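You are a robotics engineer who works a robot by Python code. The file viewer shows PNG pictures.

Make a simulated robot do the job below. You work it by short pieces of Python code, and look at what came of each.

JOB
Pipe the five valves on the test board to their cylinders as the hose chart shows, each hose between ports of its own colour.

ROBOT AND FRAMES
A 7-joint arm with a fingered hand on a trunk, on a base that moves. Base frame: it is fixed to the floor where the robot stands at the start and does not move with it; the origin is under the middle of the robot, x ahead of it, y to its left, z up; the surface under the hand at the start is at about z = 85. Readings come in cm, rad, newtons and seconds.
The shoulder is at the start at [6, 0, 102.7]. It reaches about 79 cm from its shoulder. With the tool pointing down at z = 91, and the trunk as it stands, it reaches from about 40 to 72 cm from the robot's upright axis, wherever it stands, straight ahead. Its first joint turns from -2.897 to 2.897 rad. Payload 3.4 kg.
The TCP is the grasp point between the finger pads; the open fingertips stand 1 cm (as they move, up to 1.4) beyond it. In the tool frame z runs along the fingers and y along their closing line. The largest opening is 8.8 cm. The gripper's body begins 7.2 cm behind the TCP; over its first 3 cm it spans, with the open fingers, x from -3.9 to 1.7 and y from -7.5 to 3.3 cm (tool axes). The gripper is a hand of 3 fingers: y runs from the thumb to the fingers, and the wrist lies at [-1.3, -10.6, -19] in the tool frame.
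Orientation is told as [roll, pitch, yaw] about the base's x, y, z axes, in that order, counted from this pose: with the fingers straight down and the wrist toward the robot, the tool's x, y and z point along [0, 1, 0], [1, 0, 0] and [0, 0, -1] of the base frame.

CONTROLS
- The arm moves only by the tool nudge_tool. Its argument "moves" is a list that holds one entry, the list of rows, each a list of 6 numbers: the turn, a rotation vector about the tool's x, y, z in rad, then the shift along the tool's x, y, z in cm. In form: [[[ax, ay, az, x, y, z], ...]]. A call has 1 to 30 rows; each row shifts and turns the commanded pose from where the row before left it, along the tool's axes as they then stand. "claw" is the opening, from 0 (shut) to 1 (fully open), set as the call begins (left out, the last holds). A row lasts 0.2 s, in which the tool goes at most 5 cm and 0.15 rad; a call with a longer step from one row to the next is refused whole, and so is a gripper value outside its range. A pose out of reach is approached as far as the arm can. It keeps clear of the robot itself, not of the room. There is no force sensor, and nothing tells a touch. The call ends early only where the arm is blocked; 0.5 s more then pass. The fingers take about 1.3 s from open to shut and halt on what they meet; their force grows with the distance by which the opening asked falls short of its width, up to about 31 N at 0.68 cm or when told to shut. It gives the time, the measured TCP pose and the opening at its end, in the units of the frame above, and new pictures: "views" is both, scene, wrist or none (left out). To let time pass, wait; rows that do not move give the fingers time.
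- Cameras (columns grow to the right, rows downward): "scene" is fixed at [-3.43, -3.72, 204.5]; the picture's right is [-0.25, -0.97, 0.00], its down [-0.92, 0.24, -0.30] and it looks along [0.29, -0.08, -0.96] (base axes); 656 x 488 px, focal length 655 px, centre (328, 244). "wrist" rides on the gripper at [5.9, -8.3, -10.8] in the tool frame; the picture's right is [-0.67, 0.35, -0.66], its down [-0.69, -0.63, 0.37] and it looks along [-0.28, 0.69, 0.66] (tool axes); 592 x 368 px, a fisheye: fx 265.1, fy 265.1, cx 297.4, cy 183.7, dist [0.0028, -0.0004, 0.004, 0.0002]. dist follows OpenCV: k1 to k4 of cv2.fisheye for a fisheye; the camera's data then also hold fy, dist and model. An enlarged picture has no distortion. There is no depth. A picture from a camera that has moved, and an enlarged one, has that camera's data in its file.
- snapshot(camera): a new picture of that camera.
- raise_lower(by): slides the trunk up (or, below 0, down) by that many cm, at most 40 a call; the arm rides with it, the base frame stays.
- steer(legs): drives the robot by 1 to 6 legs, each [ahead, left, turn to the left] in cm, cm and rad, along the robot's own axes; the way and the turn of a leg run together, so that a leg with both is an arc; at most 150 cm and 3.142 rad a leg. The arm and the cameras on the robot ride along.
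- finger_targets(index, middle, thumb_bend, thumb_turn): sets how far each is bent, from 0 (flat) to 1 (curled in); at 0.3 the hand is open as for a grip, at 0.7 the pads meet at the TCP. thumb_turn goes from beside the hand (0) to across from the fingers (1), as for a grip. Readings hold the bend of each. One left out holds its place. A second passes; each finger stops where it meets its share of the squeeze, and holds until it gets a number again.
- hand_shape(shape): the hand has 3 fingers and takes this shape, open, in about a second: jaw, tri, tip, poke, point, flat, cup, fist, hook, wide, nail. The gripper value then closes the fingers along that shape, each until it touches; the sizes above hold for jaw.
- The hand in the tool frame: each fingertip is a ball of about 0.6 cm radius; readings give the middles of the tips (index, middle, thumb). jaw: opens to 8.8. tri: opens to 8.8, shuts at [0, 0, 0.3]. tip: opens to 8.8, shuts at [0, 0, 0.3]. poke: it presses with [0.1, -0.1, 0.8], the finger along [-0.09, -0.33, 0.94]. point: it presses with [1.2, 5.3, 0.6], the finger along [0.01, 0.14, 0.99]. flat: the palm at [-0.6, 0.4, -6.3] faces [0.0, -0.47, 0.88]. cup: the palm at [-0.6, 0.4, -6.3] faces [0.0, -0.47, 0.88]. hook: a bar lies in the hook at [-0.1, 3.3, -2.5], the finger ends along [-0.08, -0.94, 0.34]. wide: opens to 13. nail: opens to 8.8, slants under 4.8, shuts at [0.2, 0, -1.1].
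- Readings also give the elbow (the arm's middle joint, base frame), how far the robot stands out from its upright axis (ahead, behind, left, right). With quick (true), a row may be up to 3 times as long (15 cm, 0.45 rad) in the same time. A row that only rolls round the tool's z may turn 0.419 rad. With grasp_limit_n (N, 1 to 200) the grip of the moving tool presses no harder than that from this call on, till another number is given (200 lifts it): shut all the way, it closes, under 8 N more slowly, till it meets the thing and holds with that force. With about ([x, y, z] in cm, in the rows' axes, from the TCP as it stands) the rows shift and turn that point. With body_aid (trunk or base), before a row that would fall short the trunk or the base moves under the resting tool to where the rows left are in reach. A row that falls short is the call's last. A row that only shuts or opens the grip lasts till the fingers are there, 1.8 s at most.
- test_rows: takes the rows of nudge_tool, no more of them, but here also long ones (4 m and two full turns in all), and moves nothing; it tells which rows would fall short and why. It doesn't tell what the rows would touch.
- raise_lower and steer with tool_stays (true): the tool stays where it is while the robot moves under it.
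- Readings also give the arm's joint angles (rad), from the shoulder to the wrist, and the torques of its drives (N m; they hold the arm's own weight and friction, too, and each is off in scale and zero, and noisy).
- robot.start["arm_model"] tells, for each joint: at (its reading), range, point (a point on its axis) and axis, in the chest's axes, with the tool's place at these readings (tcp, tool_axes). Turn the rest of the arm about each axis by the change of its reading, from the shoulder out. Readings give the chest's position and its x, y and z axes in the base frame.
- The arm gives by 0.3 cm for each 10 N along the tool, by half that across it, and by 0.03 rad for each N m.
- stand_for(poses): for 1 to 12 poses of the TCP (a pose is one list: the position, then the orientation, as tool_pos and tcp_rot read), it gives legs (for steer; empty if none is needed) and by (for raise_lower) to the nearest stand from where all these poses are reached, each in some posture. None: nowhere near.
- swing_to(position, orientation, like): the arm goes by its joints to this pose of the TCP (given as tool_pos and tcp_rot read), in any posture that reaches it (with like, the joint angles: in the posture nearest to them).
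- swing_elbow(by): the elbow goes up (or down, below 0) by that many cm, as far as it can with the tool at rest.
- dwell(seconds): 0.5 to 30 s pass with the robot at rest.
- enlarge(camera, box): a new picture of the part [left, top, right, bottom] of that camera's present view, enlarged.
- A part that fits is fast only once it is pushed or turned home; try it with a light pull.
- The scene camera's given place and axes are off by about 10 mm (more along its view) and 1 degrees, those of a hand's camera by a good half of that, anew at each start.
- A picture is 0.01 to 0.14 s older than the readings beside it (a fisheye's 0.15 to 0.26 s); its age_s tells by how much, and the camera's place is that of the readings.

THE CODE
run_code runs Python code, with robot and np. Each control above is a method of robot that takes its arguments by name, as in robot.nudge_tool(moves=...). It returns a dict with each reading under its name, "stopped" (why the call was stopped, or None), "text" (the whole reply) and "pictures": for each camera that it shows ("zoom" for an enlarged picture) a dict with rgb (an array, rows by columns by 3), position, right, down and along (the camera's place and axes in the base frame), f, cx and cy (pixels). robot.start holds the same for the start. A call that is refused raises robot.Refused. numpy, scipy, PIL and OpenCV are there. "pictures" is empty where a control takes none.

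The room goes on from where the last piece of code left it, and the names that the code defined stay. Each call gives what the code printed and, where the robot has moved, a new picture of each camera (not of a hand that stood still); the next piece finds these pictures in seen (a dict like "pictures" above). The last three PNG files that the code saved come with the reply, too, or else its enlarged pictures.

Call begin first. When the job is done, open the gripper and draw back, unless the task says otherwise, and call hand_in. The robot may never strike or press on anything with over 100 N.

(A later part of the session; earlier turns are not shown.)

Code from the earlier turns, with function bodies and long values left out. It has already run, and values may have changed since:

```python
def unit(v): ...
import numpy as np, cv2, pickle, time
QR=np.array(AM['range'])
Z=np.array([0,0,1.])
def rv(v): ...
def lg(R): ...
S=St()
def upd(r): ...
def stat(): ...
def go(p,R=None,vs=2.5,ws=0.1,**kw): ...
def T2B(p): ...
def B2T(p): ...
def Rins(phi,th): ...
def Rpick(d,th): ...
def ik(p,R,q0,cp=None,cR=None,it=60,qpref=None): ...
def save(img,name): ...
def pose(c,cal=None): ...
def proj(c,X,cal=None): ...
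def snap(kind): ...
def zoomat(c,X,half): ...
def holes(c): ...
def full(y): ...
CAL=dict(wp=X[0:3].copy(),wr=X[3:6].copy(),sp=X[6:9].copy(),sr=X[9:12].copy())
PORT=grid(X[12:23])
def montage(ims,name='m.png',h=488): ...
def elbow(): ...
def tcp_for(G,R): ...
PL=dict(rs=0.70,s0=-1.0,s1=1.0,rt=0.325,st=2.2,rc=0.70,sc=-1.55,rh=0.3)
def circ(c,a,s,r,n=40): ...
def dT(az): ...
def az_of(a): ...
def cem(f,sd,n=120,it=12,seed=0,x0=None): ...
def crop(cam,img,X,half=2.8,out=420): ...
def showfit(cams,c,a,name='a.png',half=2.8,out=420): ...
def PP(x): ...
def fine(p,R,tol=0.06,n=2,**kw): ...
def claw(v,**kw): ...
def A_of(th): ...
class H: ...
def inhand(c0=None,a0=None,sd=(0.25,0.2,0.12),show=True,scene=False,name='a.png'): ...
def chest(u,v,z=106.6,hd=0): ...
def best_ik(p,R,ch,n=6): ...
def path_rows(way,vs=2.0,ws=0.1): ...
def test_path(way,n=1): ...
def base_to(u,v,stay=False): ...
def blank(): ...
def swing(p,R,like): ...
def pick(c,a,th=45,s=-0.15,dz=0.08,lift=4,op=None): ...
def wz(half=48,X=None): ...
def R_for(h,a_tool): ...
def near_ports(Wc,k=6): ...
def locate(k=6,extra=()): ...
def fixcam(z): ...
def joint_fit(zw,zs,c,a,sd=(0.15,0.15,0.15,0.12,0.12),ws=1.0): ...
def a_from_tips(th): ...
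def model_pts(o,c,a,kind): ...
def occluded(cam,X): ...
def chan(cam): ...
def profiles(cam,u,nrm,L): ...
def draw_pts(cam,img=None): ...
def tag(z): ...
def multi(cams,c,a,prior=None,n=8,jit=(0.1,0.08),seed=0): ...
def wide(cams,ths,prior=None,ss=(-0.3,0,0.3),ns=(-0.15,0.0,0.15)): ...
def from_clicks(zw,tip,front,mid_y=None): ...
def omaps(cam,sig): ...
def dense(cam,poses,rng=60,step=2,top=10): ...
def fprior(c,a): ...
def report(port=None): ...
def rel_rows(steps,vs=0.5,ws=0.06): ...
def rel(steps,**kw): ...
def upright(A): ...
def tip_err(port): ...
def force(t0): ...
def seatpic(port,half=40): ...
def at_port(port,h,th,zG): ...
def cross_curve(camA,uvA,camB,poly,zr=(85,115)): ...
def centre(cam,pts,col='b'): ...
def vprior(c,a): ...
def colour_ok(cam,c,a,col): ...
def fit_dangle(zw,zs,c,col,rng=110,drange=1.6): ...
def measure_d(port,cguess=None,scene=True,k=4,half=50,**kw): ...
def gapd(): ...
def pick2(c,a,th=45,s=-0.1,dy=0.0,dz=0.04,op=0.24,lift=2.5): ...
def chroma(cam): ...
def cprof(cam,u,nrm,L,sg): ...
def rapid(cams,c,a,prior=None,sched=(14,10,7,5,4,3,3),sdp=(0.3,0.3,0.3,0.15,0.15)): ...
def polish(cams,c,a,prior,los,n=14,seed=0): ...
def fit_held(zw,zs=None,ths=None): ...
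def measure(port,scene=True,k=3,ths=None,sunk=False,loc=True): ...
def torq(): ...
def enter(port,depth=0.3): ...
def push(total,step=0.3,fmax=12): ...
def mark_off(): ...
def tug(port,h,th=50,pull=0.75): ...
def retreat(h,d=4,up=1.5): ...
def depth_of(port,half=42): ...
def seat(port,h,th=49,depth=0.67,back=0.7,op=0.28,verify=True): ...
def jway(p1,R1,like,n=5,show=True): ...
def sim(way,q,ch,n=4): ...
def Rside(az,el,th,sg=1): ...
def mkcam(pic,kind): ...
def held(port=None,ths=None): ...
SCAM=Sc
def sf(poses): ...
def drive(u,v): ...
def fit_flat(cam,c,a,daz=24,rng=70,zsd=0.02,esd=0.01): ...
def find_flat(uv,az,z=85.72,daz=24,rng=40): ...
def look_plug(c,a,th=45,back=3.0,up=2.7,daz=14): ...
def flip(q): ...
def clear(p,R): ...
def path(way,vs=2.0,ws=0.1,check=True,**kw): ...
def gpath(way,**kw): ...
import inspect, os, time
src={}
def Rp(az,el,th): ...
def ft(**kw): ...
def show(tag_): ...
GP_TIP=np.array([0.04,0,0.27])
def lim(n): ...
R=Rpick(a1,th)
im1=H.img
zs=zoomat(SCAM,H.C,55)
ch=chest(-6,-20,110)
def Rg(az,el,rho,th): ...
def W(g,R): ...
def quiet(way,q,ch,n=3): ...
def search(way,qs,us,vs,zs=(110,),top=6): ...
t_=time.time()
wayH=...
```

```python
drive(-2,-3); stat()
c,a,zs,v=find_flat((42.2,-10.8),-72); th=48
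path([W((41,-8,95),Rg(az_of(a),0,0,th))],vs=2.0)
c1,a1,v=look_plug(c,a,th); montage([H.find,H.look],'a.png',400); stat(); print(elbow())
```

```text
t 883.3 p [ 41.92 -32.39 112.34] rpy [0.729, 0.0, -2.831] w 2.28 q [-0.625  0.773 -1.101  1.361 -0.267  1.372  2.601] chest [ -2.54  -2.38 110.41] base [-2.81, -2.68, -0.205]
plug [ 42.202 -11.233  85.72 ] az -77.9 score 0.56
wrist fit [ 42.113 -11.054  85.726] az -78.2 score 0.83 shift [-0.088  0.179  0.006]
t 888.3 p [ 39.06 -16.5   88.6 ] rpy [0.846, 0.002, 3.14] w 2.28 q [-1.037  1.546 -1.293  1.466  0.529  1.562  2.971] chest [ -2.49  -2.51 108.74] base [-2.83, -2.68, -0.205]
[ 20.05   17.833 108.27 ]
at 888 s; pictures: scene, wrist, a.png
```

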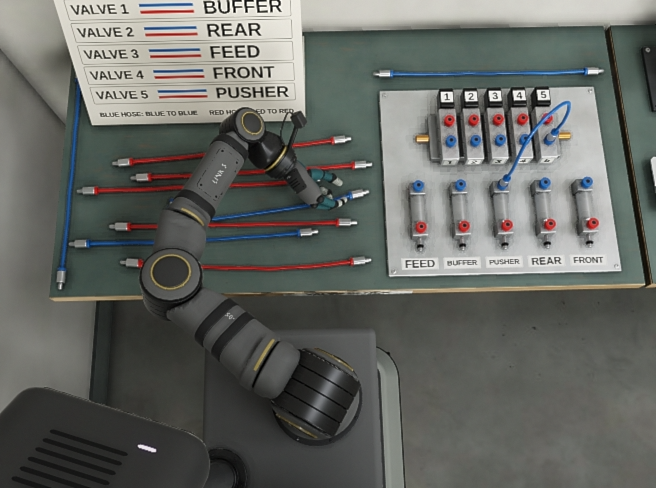

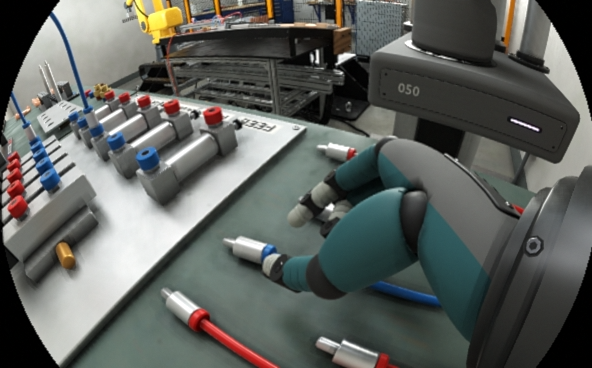

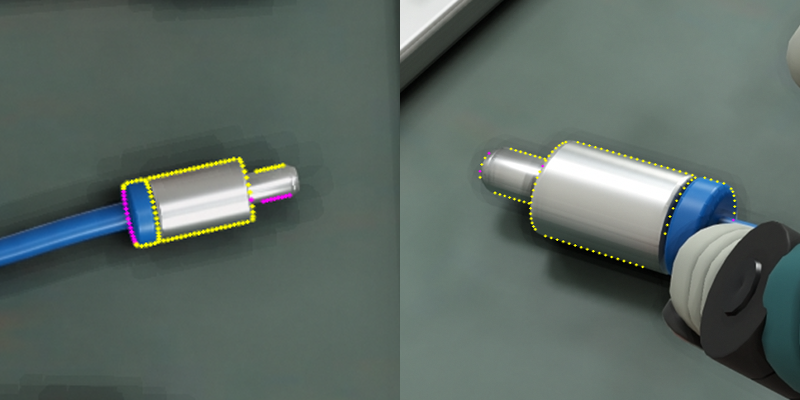

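```python
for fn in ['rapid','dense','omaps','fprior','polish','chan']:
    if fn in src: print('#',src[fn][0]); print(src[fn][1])
t_=time.time(); Wc=snap('wrist'); print('snap',time.time()-t_)
t_=time.time(); z=zoomat(Wc,c1,46); print('zoom',time.time()-t_)
t_=time.time(); hs=holes(z); print('holes',time.time()-t_)
t_=time.time(); z['tips']=S.tips; r_=rapid([z],c1,a1,None,sched=(7,5,4,3,3)); print('rapid first',time.time()-t_)
t_=time.time(); r_=rapid([z],c1,a1,None,sched=(7,5,4,3,3)); print('rapid',time.time()-t_)
t_=time.time(); d_=dense(z,[(c1,a1)]*28); print('dense',time.time()-t_,len(d_))
print(os.cpu_count())
```

```text
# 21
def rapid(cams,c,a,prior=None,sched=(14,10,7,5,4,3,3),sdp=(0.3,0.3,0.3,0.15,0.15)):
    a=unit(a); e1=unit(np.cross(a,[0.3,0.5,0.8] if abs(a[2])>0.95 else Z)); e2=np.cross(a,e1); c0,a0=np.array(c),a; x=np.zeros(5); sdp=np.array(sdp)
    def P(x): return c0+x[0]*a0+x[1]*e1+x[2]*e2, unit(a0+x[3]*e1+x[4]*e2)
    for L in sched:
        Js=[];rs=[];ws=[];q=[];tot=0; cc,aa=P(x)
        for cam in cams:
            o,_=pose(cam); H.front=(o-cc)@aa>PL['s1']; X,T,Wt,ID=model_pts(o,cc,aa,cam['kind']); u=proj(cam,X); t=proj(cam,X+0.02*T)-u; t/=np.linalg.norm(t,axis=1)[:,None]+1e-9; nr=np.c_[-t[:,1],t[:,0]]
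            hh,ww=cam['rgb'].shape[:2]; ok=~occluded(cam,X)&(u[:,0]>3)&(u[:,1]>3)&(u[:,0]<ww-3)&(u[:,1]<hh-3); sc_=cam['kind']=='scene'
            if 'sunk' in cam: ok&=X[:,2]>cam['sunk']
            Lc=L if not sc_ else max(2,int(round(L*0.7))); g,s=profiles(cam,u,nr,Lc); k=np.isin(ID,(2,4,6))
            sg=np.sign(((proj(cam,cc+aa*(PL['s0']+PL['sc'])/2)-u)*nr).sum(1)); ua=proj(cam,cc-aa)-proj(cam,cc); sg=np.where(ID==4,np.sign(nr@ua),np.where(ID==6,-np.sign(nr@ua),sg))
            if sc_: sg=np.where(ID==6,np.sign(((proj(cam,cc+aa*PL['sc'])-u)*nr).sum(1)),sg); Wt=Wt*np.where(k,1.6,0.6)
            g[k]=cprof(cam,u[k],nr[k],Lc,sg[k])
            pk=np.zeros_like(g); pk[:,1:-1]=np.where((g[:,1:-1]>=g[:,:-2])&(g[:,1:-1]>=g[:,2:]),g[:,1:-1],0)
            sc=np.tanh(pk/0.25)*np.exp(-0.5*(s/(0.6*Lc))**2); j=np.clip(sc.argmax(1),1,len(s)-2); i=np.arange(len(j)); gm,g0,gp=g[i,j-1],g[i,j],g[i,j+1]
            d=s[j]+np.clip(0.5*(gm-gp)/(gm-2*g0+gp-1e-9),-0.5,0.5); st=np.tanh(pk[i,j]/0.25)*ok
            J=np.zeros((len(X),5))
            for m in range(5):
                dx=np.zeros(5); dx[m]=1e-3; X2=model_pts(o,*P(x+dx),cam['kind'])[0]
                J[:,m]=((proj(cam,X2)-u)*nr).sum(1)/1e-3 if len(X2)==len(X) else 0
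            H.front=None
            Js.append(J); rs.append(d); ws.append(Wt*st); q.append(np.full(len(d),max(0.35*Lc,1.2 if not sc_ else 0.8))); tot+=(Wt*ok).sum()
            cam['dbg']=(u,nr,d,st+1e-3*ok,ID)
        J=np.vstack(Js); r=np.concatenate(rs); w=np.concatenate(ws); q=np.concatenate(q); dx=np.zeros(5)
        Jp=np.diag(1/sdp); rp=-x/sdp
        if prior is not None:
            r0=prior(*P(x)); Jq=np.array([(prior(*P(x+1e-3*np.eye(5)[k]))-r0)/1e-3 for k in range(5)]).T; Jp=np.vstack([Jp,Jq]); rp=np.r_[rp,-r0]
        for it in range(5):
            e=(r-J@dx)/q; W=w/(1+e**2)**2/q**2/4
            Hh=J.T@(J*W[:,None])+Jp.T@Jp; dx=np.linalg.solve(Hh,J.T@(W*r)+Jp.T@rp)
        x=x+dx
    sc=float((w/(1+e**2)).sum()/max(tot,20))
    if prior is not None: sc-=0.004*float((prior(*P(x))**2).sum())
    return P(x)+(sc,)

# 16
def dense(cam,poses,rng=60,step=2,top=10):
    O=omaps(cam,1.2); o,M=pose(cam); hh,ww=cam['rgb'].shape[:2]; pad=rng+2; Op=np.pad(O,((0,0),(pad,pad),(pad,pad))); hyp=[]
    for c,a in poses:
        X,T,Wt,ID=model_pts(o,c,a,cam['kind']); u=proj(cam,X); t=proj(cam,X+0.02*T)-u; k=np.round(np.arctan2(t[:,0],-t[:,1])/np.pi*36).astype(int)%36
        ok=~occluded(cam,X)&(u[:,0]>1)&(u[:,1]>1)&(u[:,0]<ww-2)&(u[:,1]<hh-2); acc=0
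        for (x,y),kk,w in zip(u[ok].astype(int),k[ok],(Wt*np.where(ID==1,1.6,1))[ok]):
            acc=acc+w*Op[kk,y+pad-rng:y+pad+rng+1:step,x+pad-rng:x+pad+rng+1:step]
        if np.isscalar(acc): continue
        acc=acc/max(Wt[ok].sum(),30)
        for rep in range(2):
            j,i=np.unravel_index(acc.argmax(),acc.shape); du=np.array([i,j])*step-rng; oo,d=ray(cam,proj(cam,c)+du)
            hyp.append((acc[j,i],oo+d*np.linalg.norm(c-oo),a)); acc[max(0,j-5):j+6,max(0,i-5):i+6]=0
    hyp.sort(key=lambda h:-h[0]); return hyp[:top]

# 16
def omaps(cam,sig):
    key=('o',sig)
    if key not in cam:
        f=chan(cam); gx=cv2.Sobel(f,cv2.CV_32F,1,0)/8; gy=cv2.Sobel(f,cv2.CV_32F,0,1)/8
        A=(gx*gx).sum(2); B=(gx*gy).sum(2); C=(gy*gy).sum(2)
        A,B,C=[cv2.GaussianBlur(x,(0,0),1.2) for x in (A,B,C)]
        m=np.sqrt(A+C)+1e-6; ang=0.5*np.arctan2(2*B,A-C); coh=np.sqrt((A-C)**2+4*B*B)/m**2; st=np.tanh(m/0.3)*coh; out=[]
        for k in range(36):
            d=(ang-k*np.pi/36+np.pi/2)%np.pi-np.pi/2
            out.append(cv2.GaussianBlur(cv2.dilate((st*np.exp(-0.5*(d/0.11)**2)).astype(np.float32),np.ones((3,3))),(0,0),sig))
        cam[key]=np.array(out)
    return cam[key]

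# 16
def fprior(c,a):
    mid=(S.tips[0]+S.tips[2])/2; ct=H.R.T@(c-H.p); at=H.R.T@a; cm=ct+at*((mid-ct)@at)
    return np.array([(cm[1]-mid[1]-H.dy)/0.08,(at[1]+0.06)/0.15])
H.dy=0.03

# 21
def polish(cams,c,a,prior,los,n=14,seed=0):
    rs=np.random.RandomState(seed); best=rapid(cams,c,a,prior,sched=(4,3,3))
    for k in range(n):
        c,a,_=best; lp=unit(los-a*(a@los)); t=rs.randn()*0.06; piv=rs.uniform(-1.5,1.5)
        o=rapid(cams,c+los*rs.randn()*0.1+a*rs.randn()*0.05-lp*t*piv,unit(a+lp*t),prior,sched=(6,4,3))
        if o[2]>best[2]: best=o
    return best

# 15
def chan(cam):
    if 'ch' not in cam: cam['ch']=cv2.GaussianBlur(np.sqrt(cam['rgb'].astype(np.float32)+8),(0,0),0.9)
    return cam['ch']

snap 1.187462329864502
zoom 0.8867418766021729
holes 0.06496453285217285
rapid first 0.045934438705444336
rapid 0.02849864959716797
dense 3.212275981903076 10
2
at 888 s; pictures: 1266_zoom.png
```

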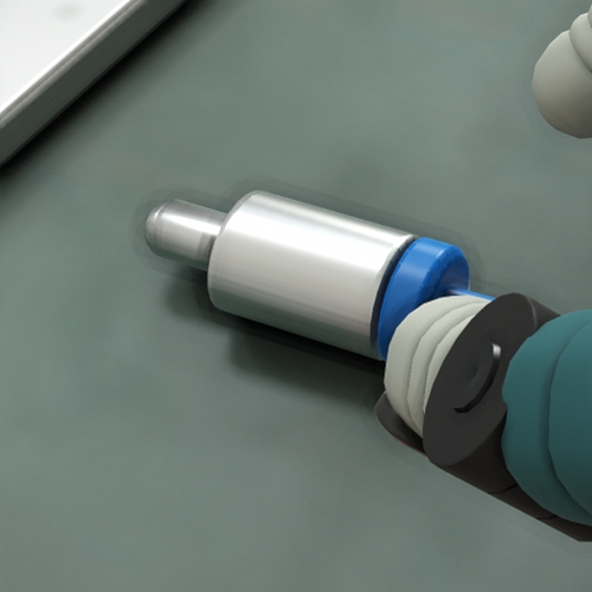

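```python
open('lib35.py','w').write('''
def thp(): return np.degrees(np.arctan2(H.a[2],H.a[0]))
def quick_fit(zw,zs=None,span=(-20,21,4),n=4):
    mid=(S.tips[0]+S.tips[2])/2; out=[]
    for d in np.arange(*span):
        Rr=rv(np.array([0,-np.radians(d),0])); ct=mid+Rr@(H.c-mid); ct[1]=mid[1]+H.dy; at=Rr@H.a
        out.append(rapid([zw],H.p+H.R@ct,H.R@at,fprior,sched=(12,8,5,4)))
    out.sort(key=lambda b:-b[2]); out=[rapid([zw],c,a,fprior,sched=(5,3,3)) for c,a,v in out[:2]]; c,a,vw=max(out,key=lambda b:b[2]); v2=0
    o,_=pose(zw); los=unit(c-o); c,a,vw=polish([zw],c,a,fprior,los,n=n); lp=unit(los-a*(a@los)); cw,aw=c,a
    if zs is not None:
        out=[rapid([zw,zs],c+los*d,unit(a+lp*t),fprior,sched=(6,4,3)) for d,t in ((0,0),(-0.13,0),(0.13,0),(0,0.05),(0,-0.05))]
        c,a,v2=max(out,key=lambda b:b[2]); c,a,v2=rapid([zw,zs],c,a,fprior,sched=(3,3))
    else: rapid([zw],c,a,fprior,sched=(3,))
    H.C,H.A=c,a; H.c=H.R.T@(c-H.p); H.a=H.R.T@a; H.v=vw; H.v2=v2; H.dtip=(c+a*PL['st']-cw-aw*PL['st'])@los
    H.log.append((H.t,thp()))
def fast(port=None,scene=False,loc=False,span=(-20,21,4),k=3):
    if port: H.col=port[-1]
    if loc: locate(k=k,extra=[port] if port else []); mark_off()
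    Wc=snap('wrist'); H.t=S.r['time_s']; z=zoomat(Wc,S.p+S.R@(H.c+1.1*H.a),46)
    if port:
        if not loc: H.p,H.R=S.p+H.off,H.dR@S.R
        else: H.dR=H.R@S.R.T
        zw=tag(fixcam(z))
    else: H.p,H.R,H.cj=z['p'].copy(),z['R'].copy(),CAL; zw=tag(z)
    zs=tag(zoomat(SCAM,H.p+H.R@H.c,55)) if scene else None
    H.du=None
    if port:
        for col,mu,ax in holes(zw):
            du=mu-proj(zw,PORT[port])
            if np.linalg.norm(du)<15: H.du=du; zw['cx']+=du[0]; zw['cy']+=du[1]
    H.zw,H.zs=zw,zs; H.port=port; quick_fit(zw,zs,span); report(port)
    if port: print('   hole shift',H.du,'gap %.2f'%gapd())
    H.shots.append((zw,zs,port,H.C.copy()))
def pics(name='a.png',last=3):
    ims=[]
    for zw,zs,port,C in H.shots[-last:]:
        im=draw_pts(zw)
        if port: cv2.polylines(im,[np.round((proj(zw,circ(PORT[port],Z,0,0.39))-0.5)*16).astype(np.int32)],True,(0,255,0),1,cv2.LINE_AA,4)
        ims.append(im[90:500])
        if zs is not None and zw is H.shots[-1][0]: ims.append(crop(zs,draw_pts(zs),C,2.0,410))
    montage(ims,name,380)
H.log=[]; H.shots=[]
''')
exec(open('lib35.py').read())
wayH=[W((43,-13,91),Rg(-68,-20,35,48)),W((46,-20,99),Rg(-60,-55,95,48)),W((50,-30,100),Rg(-60,-75,108,48)),W((51,-39.5,98),Rins(-135,41))]
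print(test_path([(tcp_for(c1,Rpick(a1,48)),Rpick(a1,48))]+wayH))
ok=pick2(c1,a1,48)
if ok:
    path(wayH,vs=2.2,ws=0.14,check=False)
    fast(span=(-24,21,4)); upd(robot.dwell(seconds=0.5)); fast(span=(-8,9,4)); print(H.log,gapd()); pics()
```

```text
True
pick err [-0.101 -0.029 -0.037] tip gaps 2.39 2.15 2.07 mid [0.035 0.035 0.32 ]
t901 score 0.32/0.00 th 62.8 ay -0.07 c [0.064 0.047 0.252] dtip -0.00 axis [-0.31  -0.22  -0.925]
t902 score 0.48/0.00 th 68.6 ay -0.10 c [0.131 0.063 0.191] dtip 0.00 axis [-0.395 -0.255 -0.883]
[(900.9, np.float64(62.752750470365186)), (901.5, np.float64(68.56769010025607))] 2.108980796498631
at 902 s; pictures: scene, wrist, a.png
```

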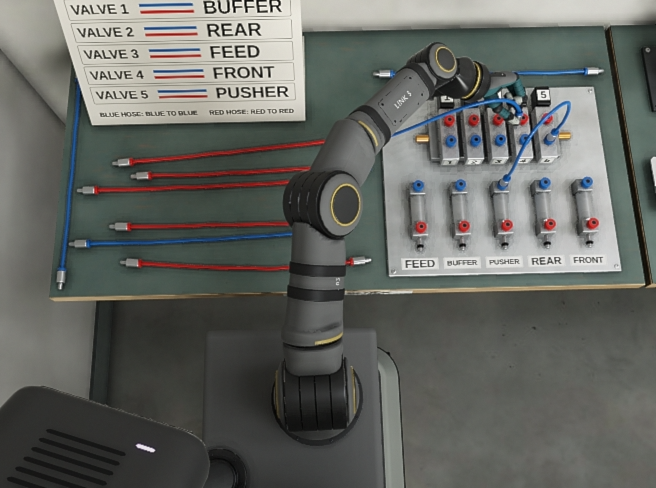

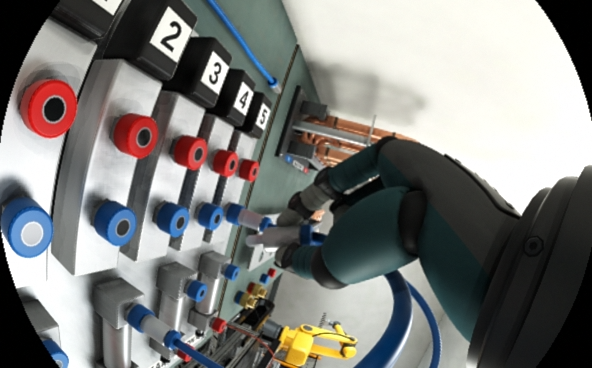

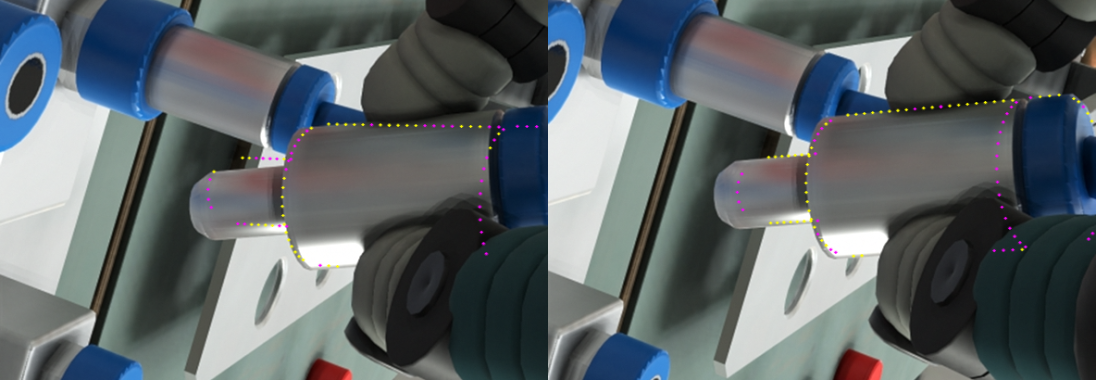

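```python
held(ths=np.arange(56,96,2)); im=H.img; print(S.tips,S.r['bend'])
fast(span=(-4,5,4)); 
zs=zoomat(SCAM,T2B([50,-30,100]),110); montage([im,zs['rgb']],'a.png',488)
```

```text
t902 score 0.46/0.00 th 71.4 ay -0.05 c [0.196 0.046 0.361] dtip 0.00 axis [-0.395 -0.317 -0.862]
[[ 0.59  0.95  0.29]
 [-0.69 -0.23 -4.89]
 [-0.38 -0.92  0.19]] [0.67, 1.0, 0.67, 1.0]
t902 score 0.46/0.00 th 71.1 ay -0.06 c [0.195 0.05  0.37 ] dtip 0.00 axis [-0.395 -0.311 -0.864]
at 902 s; pictures: a.png
```

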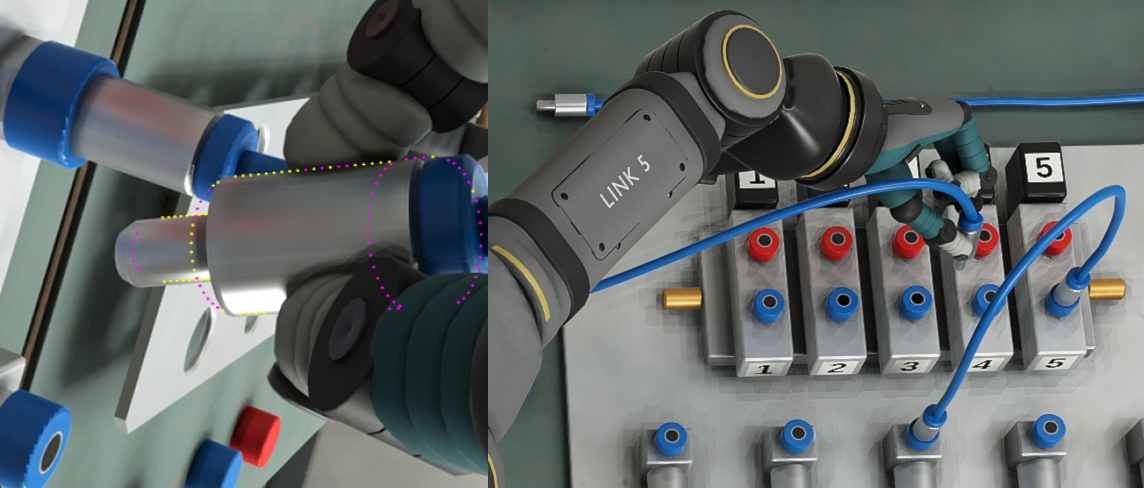

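```python
open('lib36.py','w').write('''
def fprior(c,a):
    mid=(S.tips[0]+S.tips[2])/2; ln=unit(S.tips[0]-S.tips[2]); ct=H.R.T@(c-H.p); at=H.R.T@a; cm=ct+at*((mid-ct)@at)
    return np.array([((cm-mid)@ln-H.dy)/0.08,(at@ln+0.04)/0.2])
def wide_fit(zw,zs,ths,ays=(-0.4,-0.2,0,0.2)):
    mid=(S.tips[0]+S.tips[2])/2
    poses=[(H.p+H.R@(mid+[0,0.03,0]),H.R@unit(A_of(th)+[0,ay,0])) for th in ths for ay in ays]
    out=[rapid([zw],c,a,fprior,sched=(7,5,4,3,3)) for v,c,a in dense(zw,poses,top=16)]; out.sort(key=lambda b:-b[2]); c,a,vw=out[0]
    o,_=pose(zw); los=unit(c-o); c,a,vw=polish([zw],c,a,fprior,los,n=30)
    H.c=H.R.T@(c-H.p); H.a=H.R.T@a; quick_fit(zw,zs,span=(0,1,1),n=10)
''')
exec(open('lib36.py').read())
locate(k=3,extra=['v4b']); mark_off(); H.dR=H.R@S.R.T
Wc=snap('wrist'); zw=tag(fixcam(zoomat(Wc,S.p+S.R@(H.c+0.6*H.a),46))); zs=tag(zoomat(SCAM,H.p+H.R@H.c,55)); H.t=S.r['time_s']
wide_fit(zw,zs,np.arange(50,80,3)); report('v4b'); H.shots.append((zw,zs,'v4b',H.C)); pics(last=1)
```

```text
pnp n 7 rms 0.28 true-read [-0.029  0.062 -0.03 ] rot [-0.005 -0.003 -0.002]
t902 score 0.65/0.54 th 58.8 ay -0.27 c [0.145 0.054 0.199] dtip 0.08 axis [-0.394 -0.021 -0.919] tip-port [0.123 3.118 3.906]
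at 902 s; pictures: a.png
```

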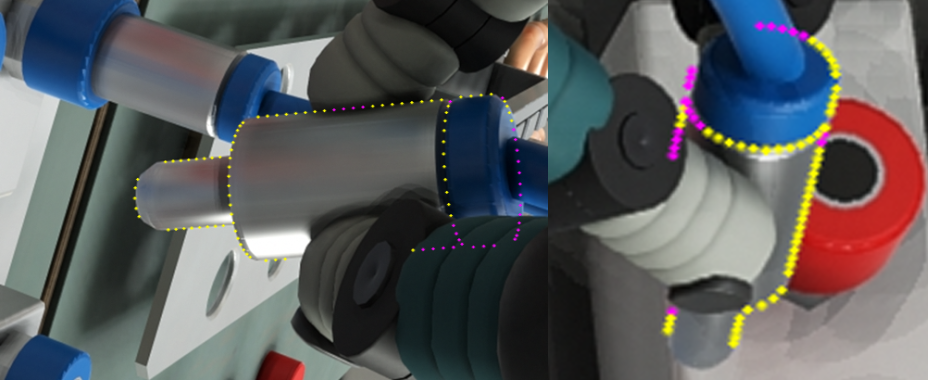

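```python
H.log=[]
rel([(Z*1.3-tip_err('v4b'),upright(H.A),0.7)],ws=0.08)
fast('v4b',scene=True,loc=True,span=(-16,9,4)); fast('v4b',scene=True,span=(-6,4,3)); print(S.tips[[0,2]],H.log); pics(last=2)
```

```text
pnp n 4 rms 0.27 true-read [ 0.05   0.047 -0.005] rot [ 0.002 -0.004  0.   ]
t903 score 0.60/0.45 th 59.7 ay -0.28 c [0.08  0.101 0.28 ] dtip 0.06 axis [-0.017  0.001 -1.   ] tip-port [ 0.041 -0.008  1.194]
   hole shift [-0.072  0.123] gap 2.11
t903 score 0.60/0.44 th 59.8 ay -0.27 c [0.08  0.103 0.288] dtip 0.06 axis [-0.017 -0.001 -1.   ] tip-port [ 0.039 -0.018  1.189]
   hole shift [-0.255 -0.433] gap 2.11
[[ 0.59  0.95  0.29]
 [-0.38 -0.92  0.19]] [(903.3, np.float64(59.73824609134365)), (903.3, np.float64(59.837458916710375))]
at 903 s; pictures: scene, wrist, a.png
```

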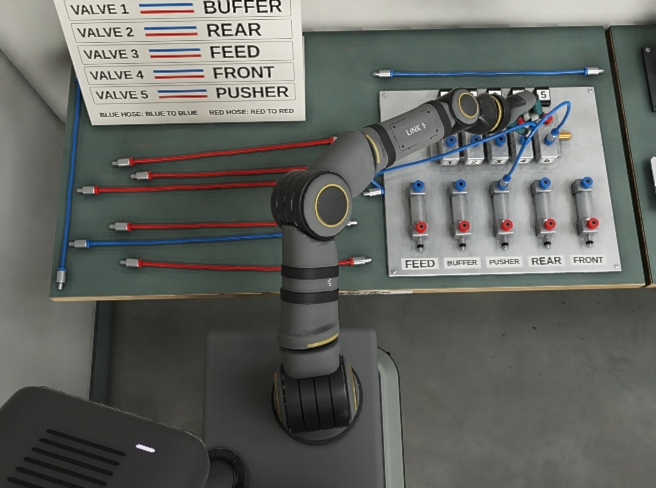

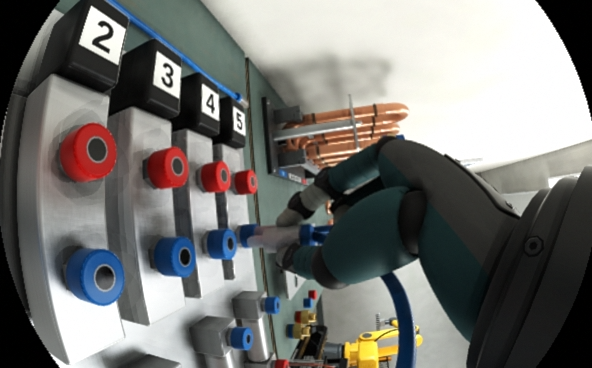

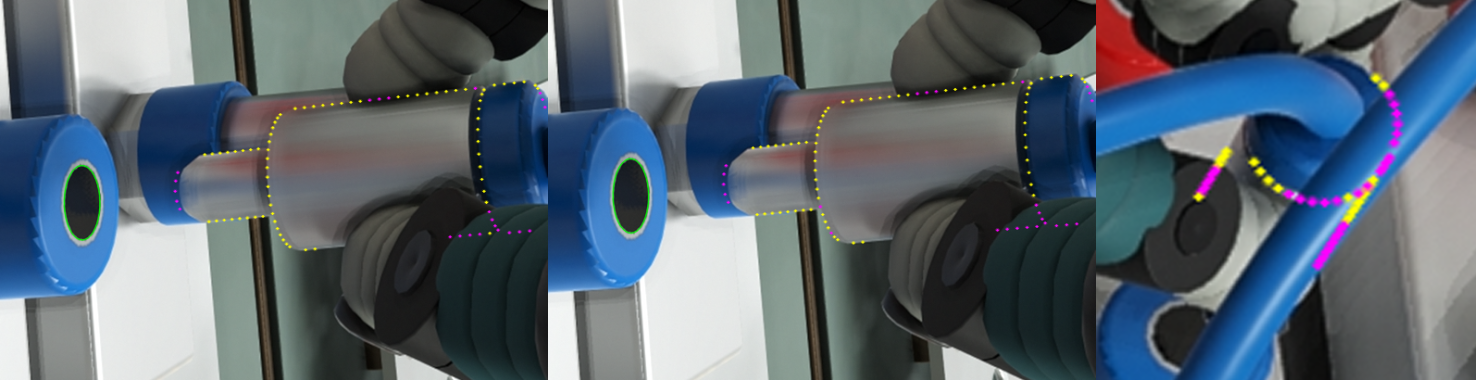

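```python
rel([(Z*0.45-tip_err('v4b'),upright(H.A),0.4)])
fast('v4b',scene=True,loc=True,span=(-6,4,3))
e=tip_err('v4b')
if np.linalg.norm(e[:2])<0.15 and H.v>0.45:
    F=enter('v4b')
    Wc=snap('wrist'); z1=zoomat(Wc,PORT['v4b']+Z*1.0,46); print(gapd(),S.tips[[0,2]])
    save(z1['rgb'],'b.png')
pics(last=1)
```

```text
pnp n 3 rms 0.01 true-read [ 0.096 -0.057  0.141] rot [ 0.002  0.001 -0.001]
t904 score 0.43/0.50 th 61.2 ay -0.26 c [0.144 0.004 0.125] dtip -0.14 axis [-0.011 -0.033 -0.999] tip-port [-0.019  0.049  0.657]
   hole shift [-0.377 -0.517] gap 2.11
at 904 s; pictures: scene, wrist, a.png
```

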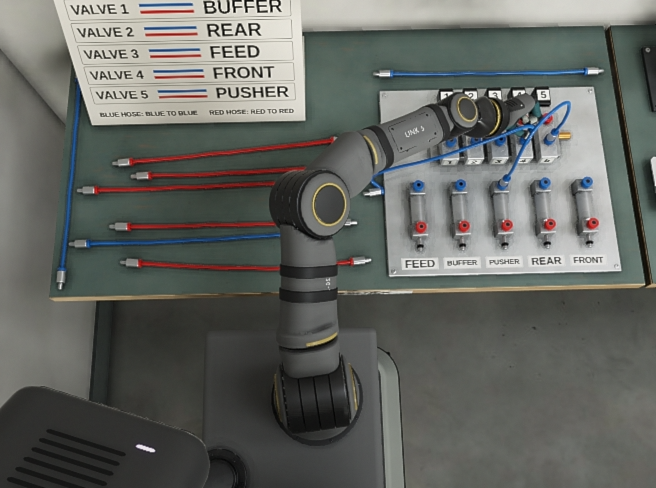

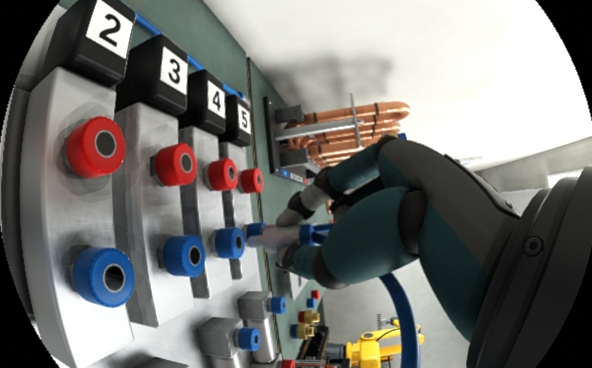

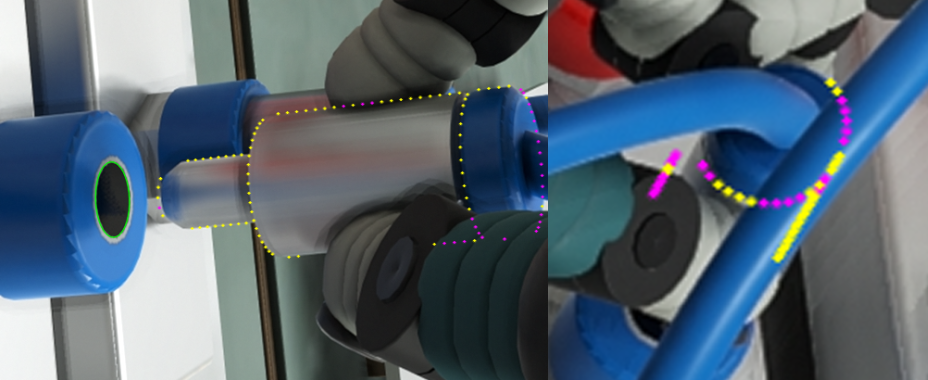

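```python
locate(k=7,extra=['v4b']); mark_off(); H.dR=H.R@S.R.T
c_avg=np.array([0.10,0.085,0.255]); a_avg=unit(A_of(59.4)+[0,-0.28,0])
print('tip from earlier in-hand pose',B2T(H.p+H.R@(c_avg+a_avg*PL['st'])-PORT['v4b']),B2T(H.R@a_avg))
H.c,H.a=c_avg,a_avg
Wc=snap('wrist'); zw=tag(fixcam(zoomat(Wc,S.p+S.R@(H.c+1.1*H.a),46)))
for i in range(3):
    o,_=pose(zw); los=unit(H.p+H.R@H.c-o); c,a,v=polish([zw],H.p+H.R@c_avg,H.R@a_avg,fprior,los,n=20,seed=i); print('%.2f'%v,B2T(c+a*PL['st']-PORT['v4b']),B2T(a),H.R.T@(c-H.p))
print(B2T(los))
```

```text
pnp n 6 rms 0.17 true-read [ 0.099 -0.058  0.14 ] rot [ 0.002  0.002 -0.001]
tip from earlier in-hand pose [ 0.004 -0.03   0.592] [ 0.001 -0.003 -1.   ]
0.63 [-0.02   0.002  0.629] [-0.011 -0.022 -1.   ] [0.121 0.044 0.185]
0.63 [-0.018  0.028  0.643] [-0.011 -0.026 -1.   ] [0.132 0.025 0.155]
0.63 [-0.021 -0.008  0.623] [-0.011 -0.02  -1.   ] [0.116 0.052 0.198]
[-0.104 -0.952 -0.288]
at 904 s; pictures: 1324_zoom.png, 1325_zoom.png, 1327_zoom.png
```

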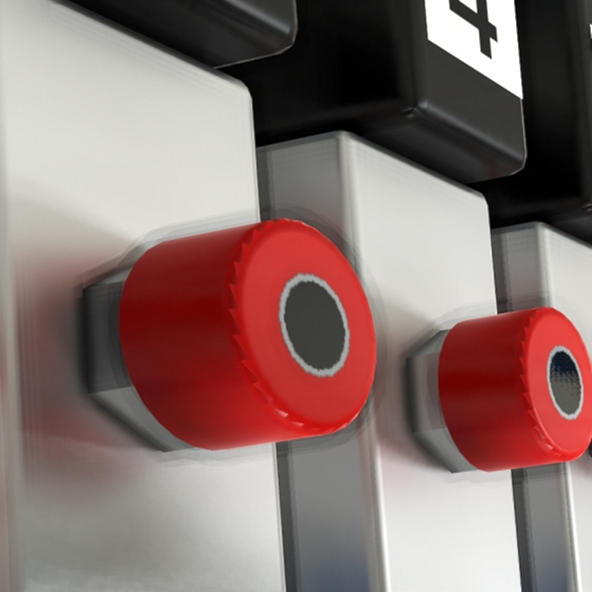

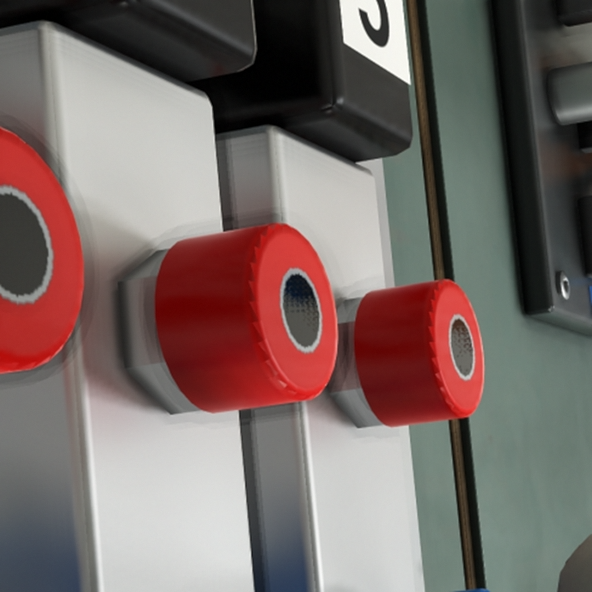

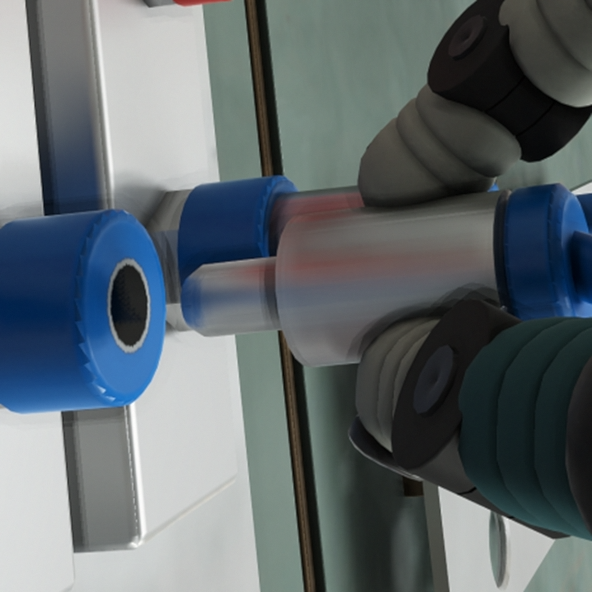

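```python
H.c=np.array([0.11,0.06,0.22]); H.a=unit(H.R.T@T2B([-0.005,-0.012,-1])); H.C=H.p+H.R@H.c; H.A=H.R@H.a; print(B2T(tip_err('v4b')))
F=enter('v4b'); Wc=snap('wrist'); z1=zoomat(Wc,PORT['v4b']+Z*1.0,46); print(gapd(),S.tips[[0,2]]); save(z1['rgb'],'b.png')
```

```text
[-0.012 -0.01   0.609]
entered, force [-0.022 -0.774 -2.183]
2.174350477728924 [[ 0.59  0.95  0.29]
 [-0.58 -0.88  0.19]]
at 906 s; pictures: scene, wrist, b.png
```

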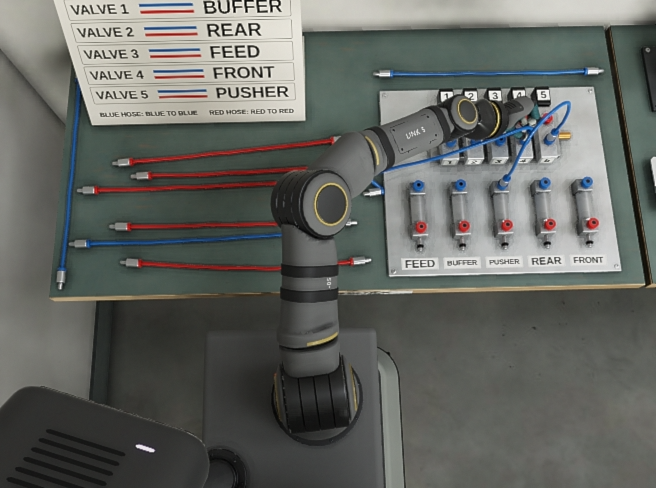

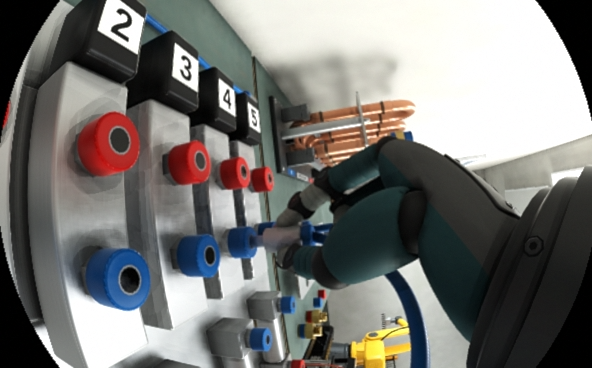

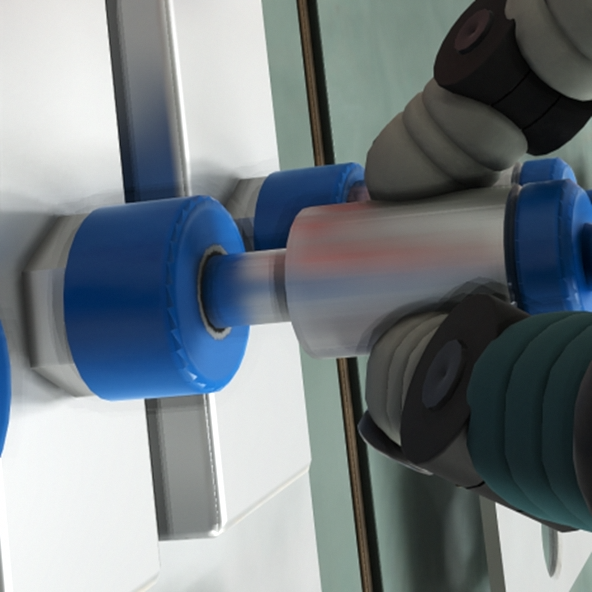

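```python
push(1.2,0.3,fmax=13); Wc=snap('wrist'); z1=zoomat(Wc,PORT['v4b']+Z*1.0,46); print(gapd(),S.tips[[0,2]]); save(z1['rgb'],'b.png')
```

```text
cmd 0.30 moved 0.21 Fz -4.1 thumb x -0.67
  cmd 0.60 moved 0.44 Fz -4.7 thumb x -0.85
  cmd 0.90 moved 0.56 Fz -7.0 thumb x -0.85
  cmd 1.20 moved 0.77 Fz -11.1 thumb x -1.00
1.9574217736604442 [[ 0.15  0.91  0.33]
 [-1.   -0.62 -0.08]]
at 909 s; pictures: scene, wrist, b.png
```

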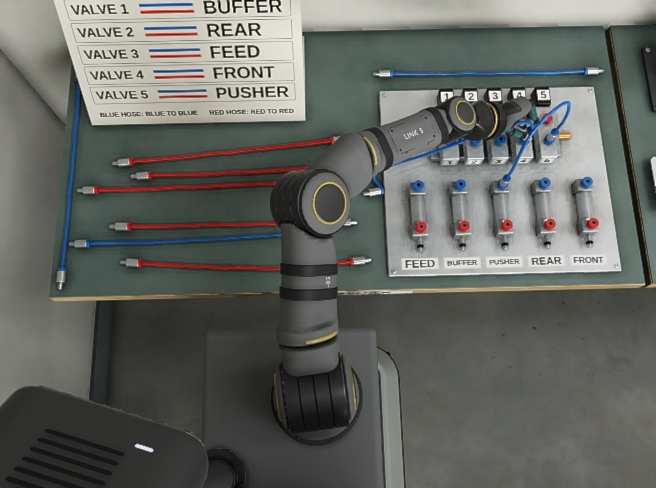

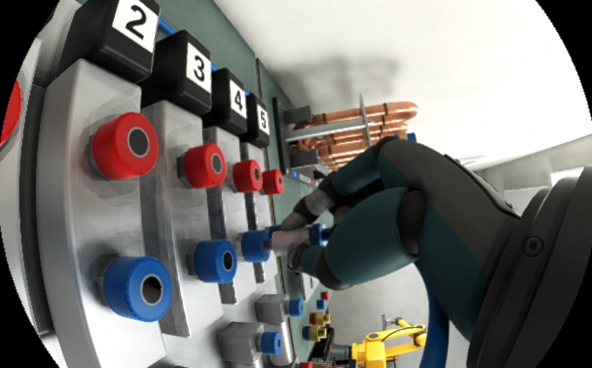

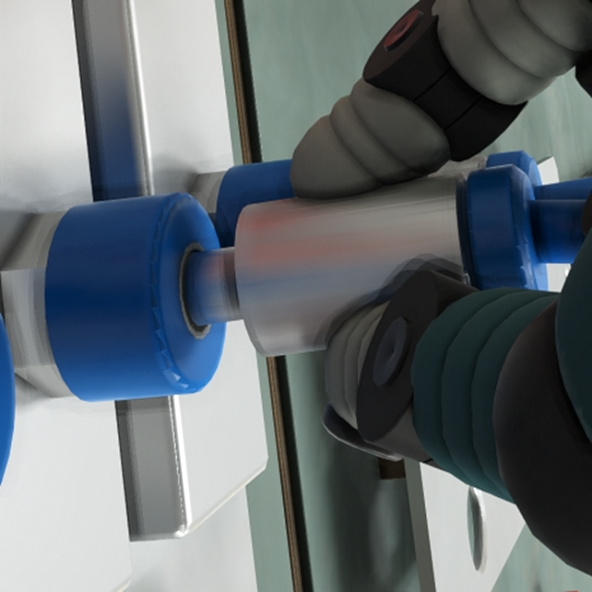

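```python
print('hand az',az_of(S.R[:,2]), B2T(S.R[:,2]),B2T(S.R[:,1]))
ok=seat('v4b',-145,back=0.6); print(ok)
zs=zoomat(SCAM,T2B([48,-30,97]),130); montage([H.seat,zs['rgb']],'a.png',488)
```

```text
hand az -112.090077598129 [-0.208 -0.512 -0.833] [ 0.647 -0.711  0.275]
pnp n 2 rms 0.02 true-read [ 0.036  0.077 -0.098] rot [ 0.001 -0.003 -0.005]
seat: gap 1.04 0.34/7 0.36/8 0.60/13 0.92/11 0.96/16 0.97/19
pnp n 3 rms 0.05 true-read [ 0.11   0.028 -0.112] rot [ 0.004 -0.005  0.   ]
DEPTH v4b 1.22 (score 0.66)
True
at 923 s; pictures: scene, wrist, a.png
```

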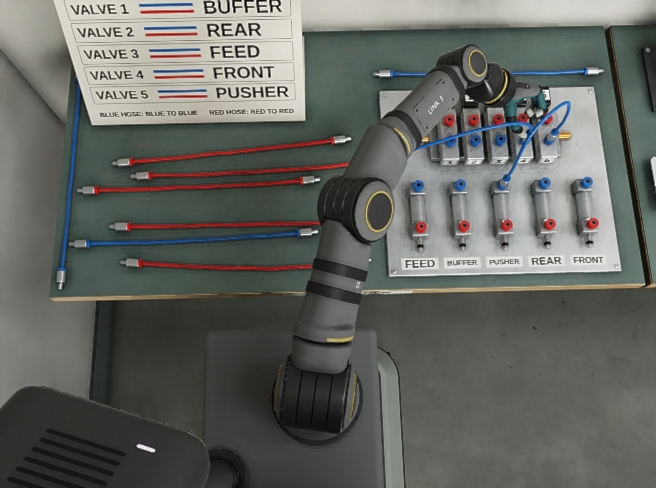

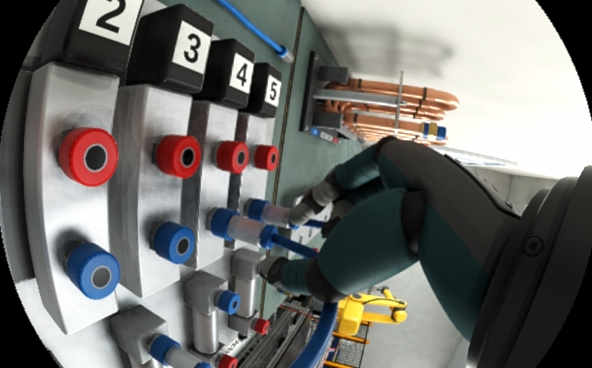

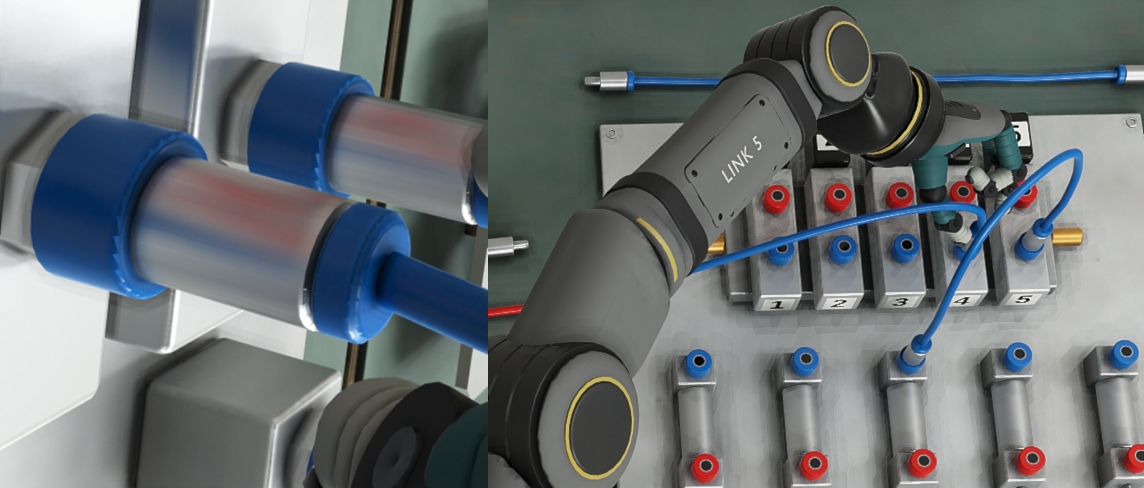

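```python
go(S.p+dT(30)*4+Z*1.0,S.R,vs=0.8); go(S.p+dT(20)*3+Z*4,S.R,vs=1.2)
path([W((55,-33,114),Rins(-140,55))],vs=2)
path([W((46,-22,120),Rg(50,-30,0,45))],vs=2); drive(-14,-25); stat()
zs=zoomat(SCAM,T2B([45,-22,90]),120); save(zs['rgb'],'a.png')
```

```text
go err [-3.02  -0.202 -3.6  ] 0.0014142135329103217
TEST: would fall short: row 2 (row 2: the arm is stretched; short by 2.1 cm and 0.017 rad; no clear posture reaches the last pose from here; it does with the base 10.0 cm ahead and 0.0 to the left; it does with the tool turned by [-0.052, -0.227, 0.105] rad about the base axes; with body_aid the robot looks for a place from which the rows are in reach)
fingertips at the last pose, as now bent (base frame): [[47.9, -45.3, 114.0], [48.4, -42.5, 117.9], [46.2, -42.0, 114.0]]
Traceback (most recent call last):
  File "code167", line 2, in <module>
    path([W((55,-33,114),Rins(-140,55))],vs=2)
    ~~~~^^^^^^^^^^^^^^^^^^^^^^^^^^^^^^^^^^^^^^
RuntimeError: out of reach
at 925 s; pictures: scene, wrist
```

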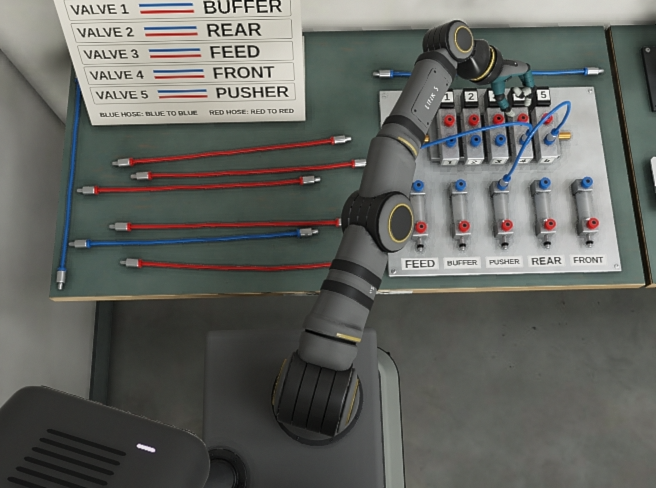

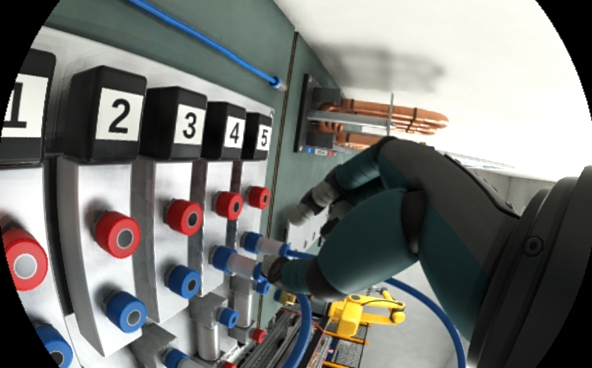

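```python
print(B2T(S.p))
path([W((54.5,-39,102),Rg(45,-72,0,45)),W((54,-36,110),Rg(50,-50,0,45)),W((48,-24,119),Rg(60,-20,0,45))],vs=1.8)
drive(-14,-22); stat()
zs=zoomat(SCAM,T2B([45,-22,90]),120); save(zs['rgb'],'a.png')
```

```text
[ 53.72  -40.267  96.94 ]
t 931.6 p [ 26.43 -49.95 119.26] rpy [0.436, -0.001, -0.736] w 2.77 q [ 0.504  0.154 -0.187  1.494  0.595  0.939 -0.227] chest [-18.07 -18.8  109.59] base [-18.12, -18.96, -0.21]
at 932 s; pictures: scene, wrist, a.png
```

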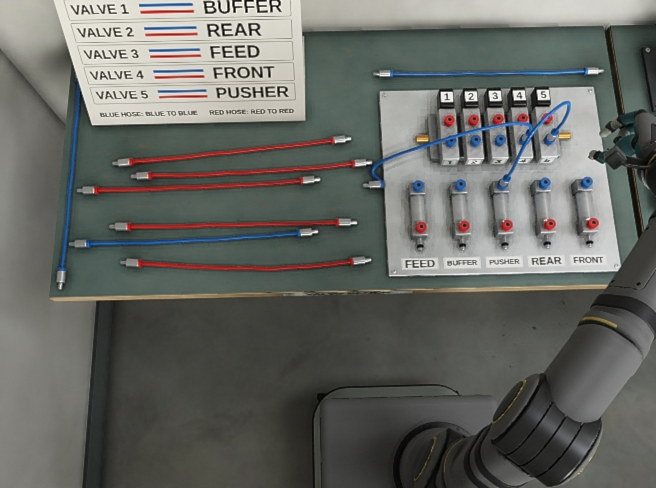

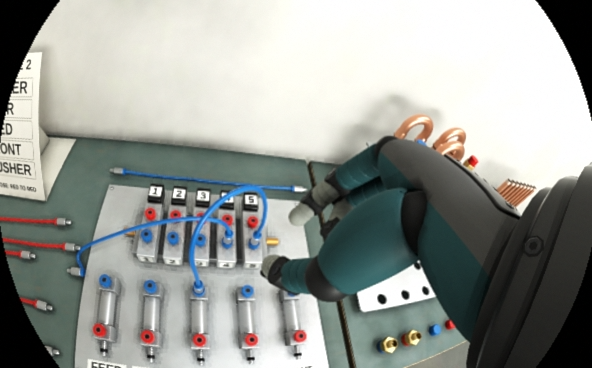

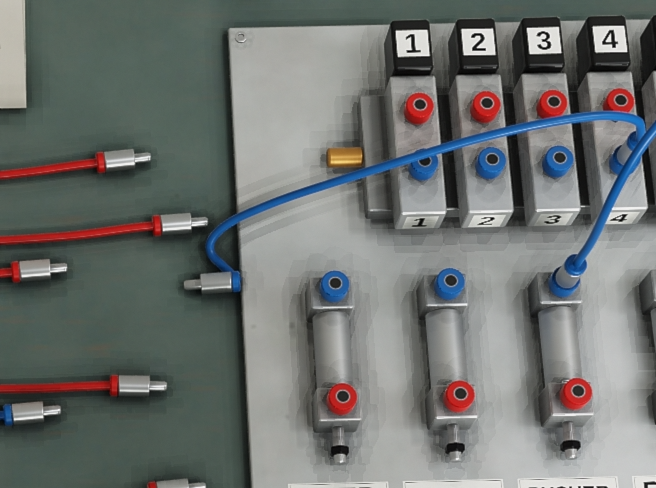

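```python
c,a,zs,v=find_flat((43.6,-14.3),92); th=40
path([W((40,-24,112),Rg(100,0,0,th)),W((42,-16,96),Rg(110,0,0,th))],vs=2); swq=S.q.copy()
Wc=snap('wrist'); z=zoomat(Wc,c,70); montage([H.find,z['rgb']],'a.png',520); stat()
```

```text
plug [ 43.993 -14.577  85.72 ] az 92.9 score 0.61
t 936.3 p [ 37.87 -24.57  96.04] rpy [0.699, -0.001, 0.143] w 2.77 q [ 0.351  0.714  0.168  1.562  1.063  0.908 -1.056] chest [-17.86 -18.79 109.67] base [-18.11, -18.96, -0.21]
at 936 s; pictures: scene, wrist, a.png
```

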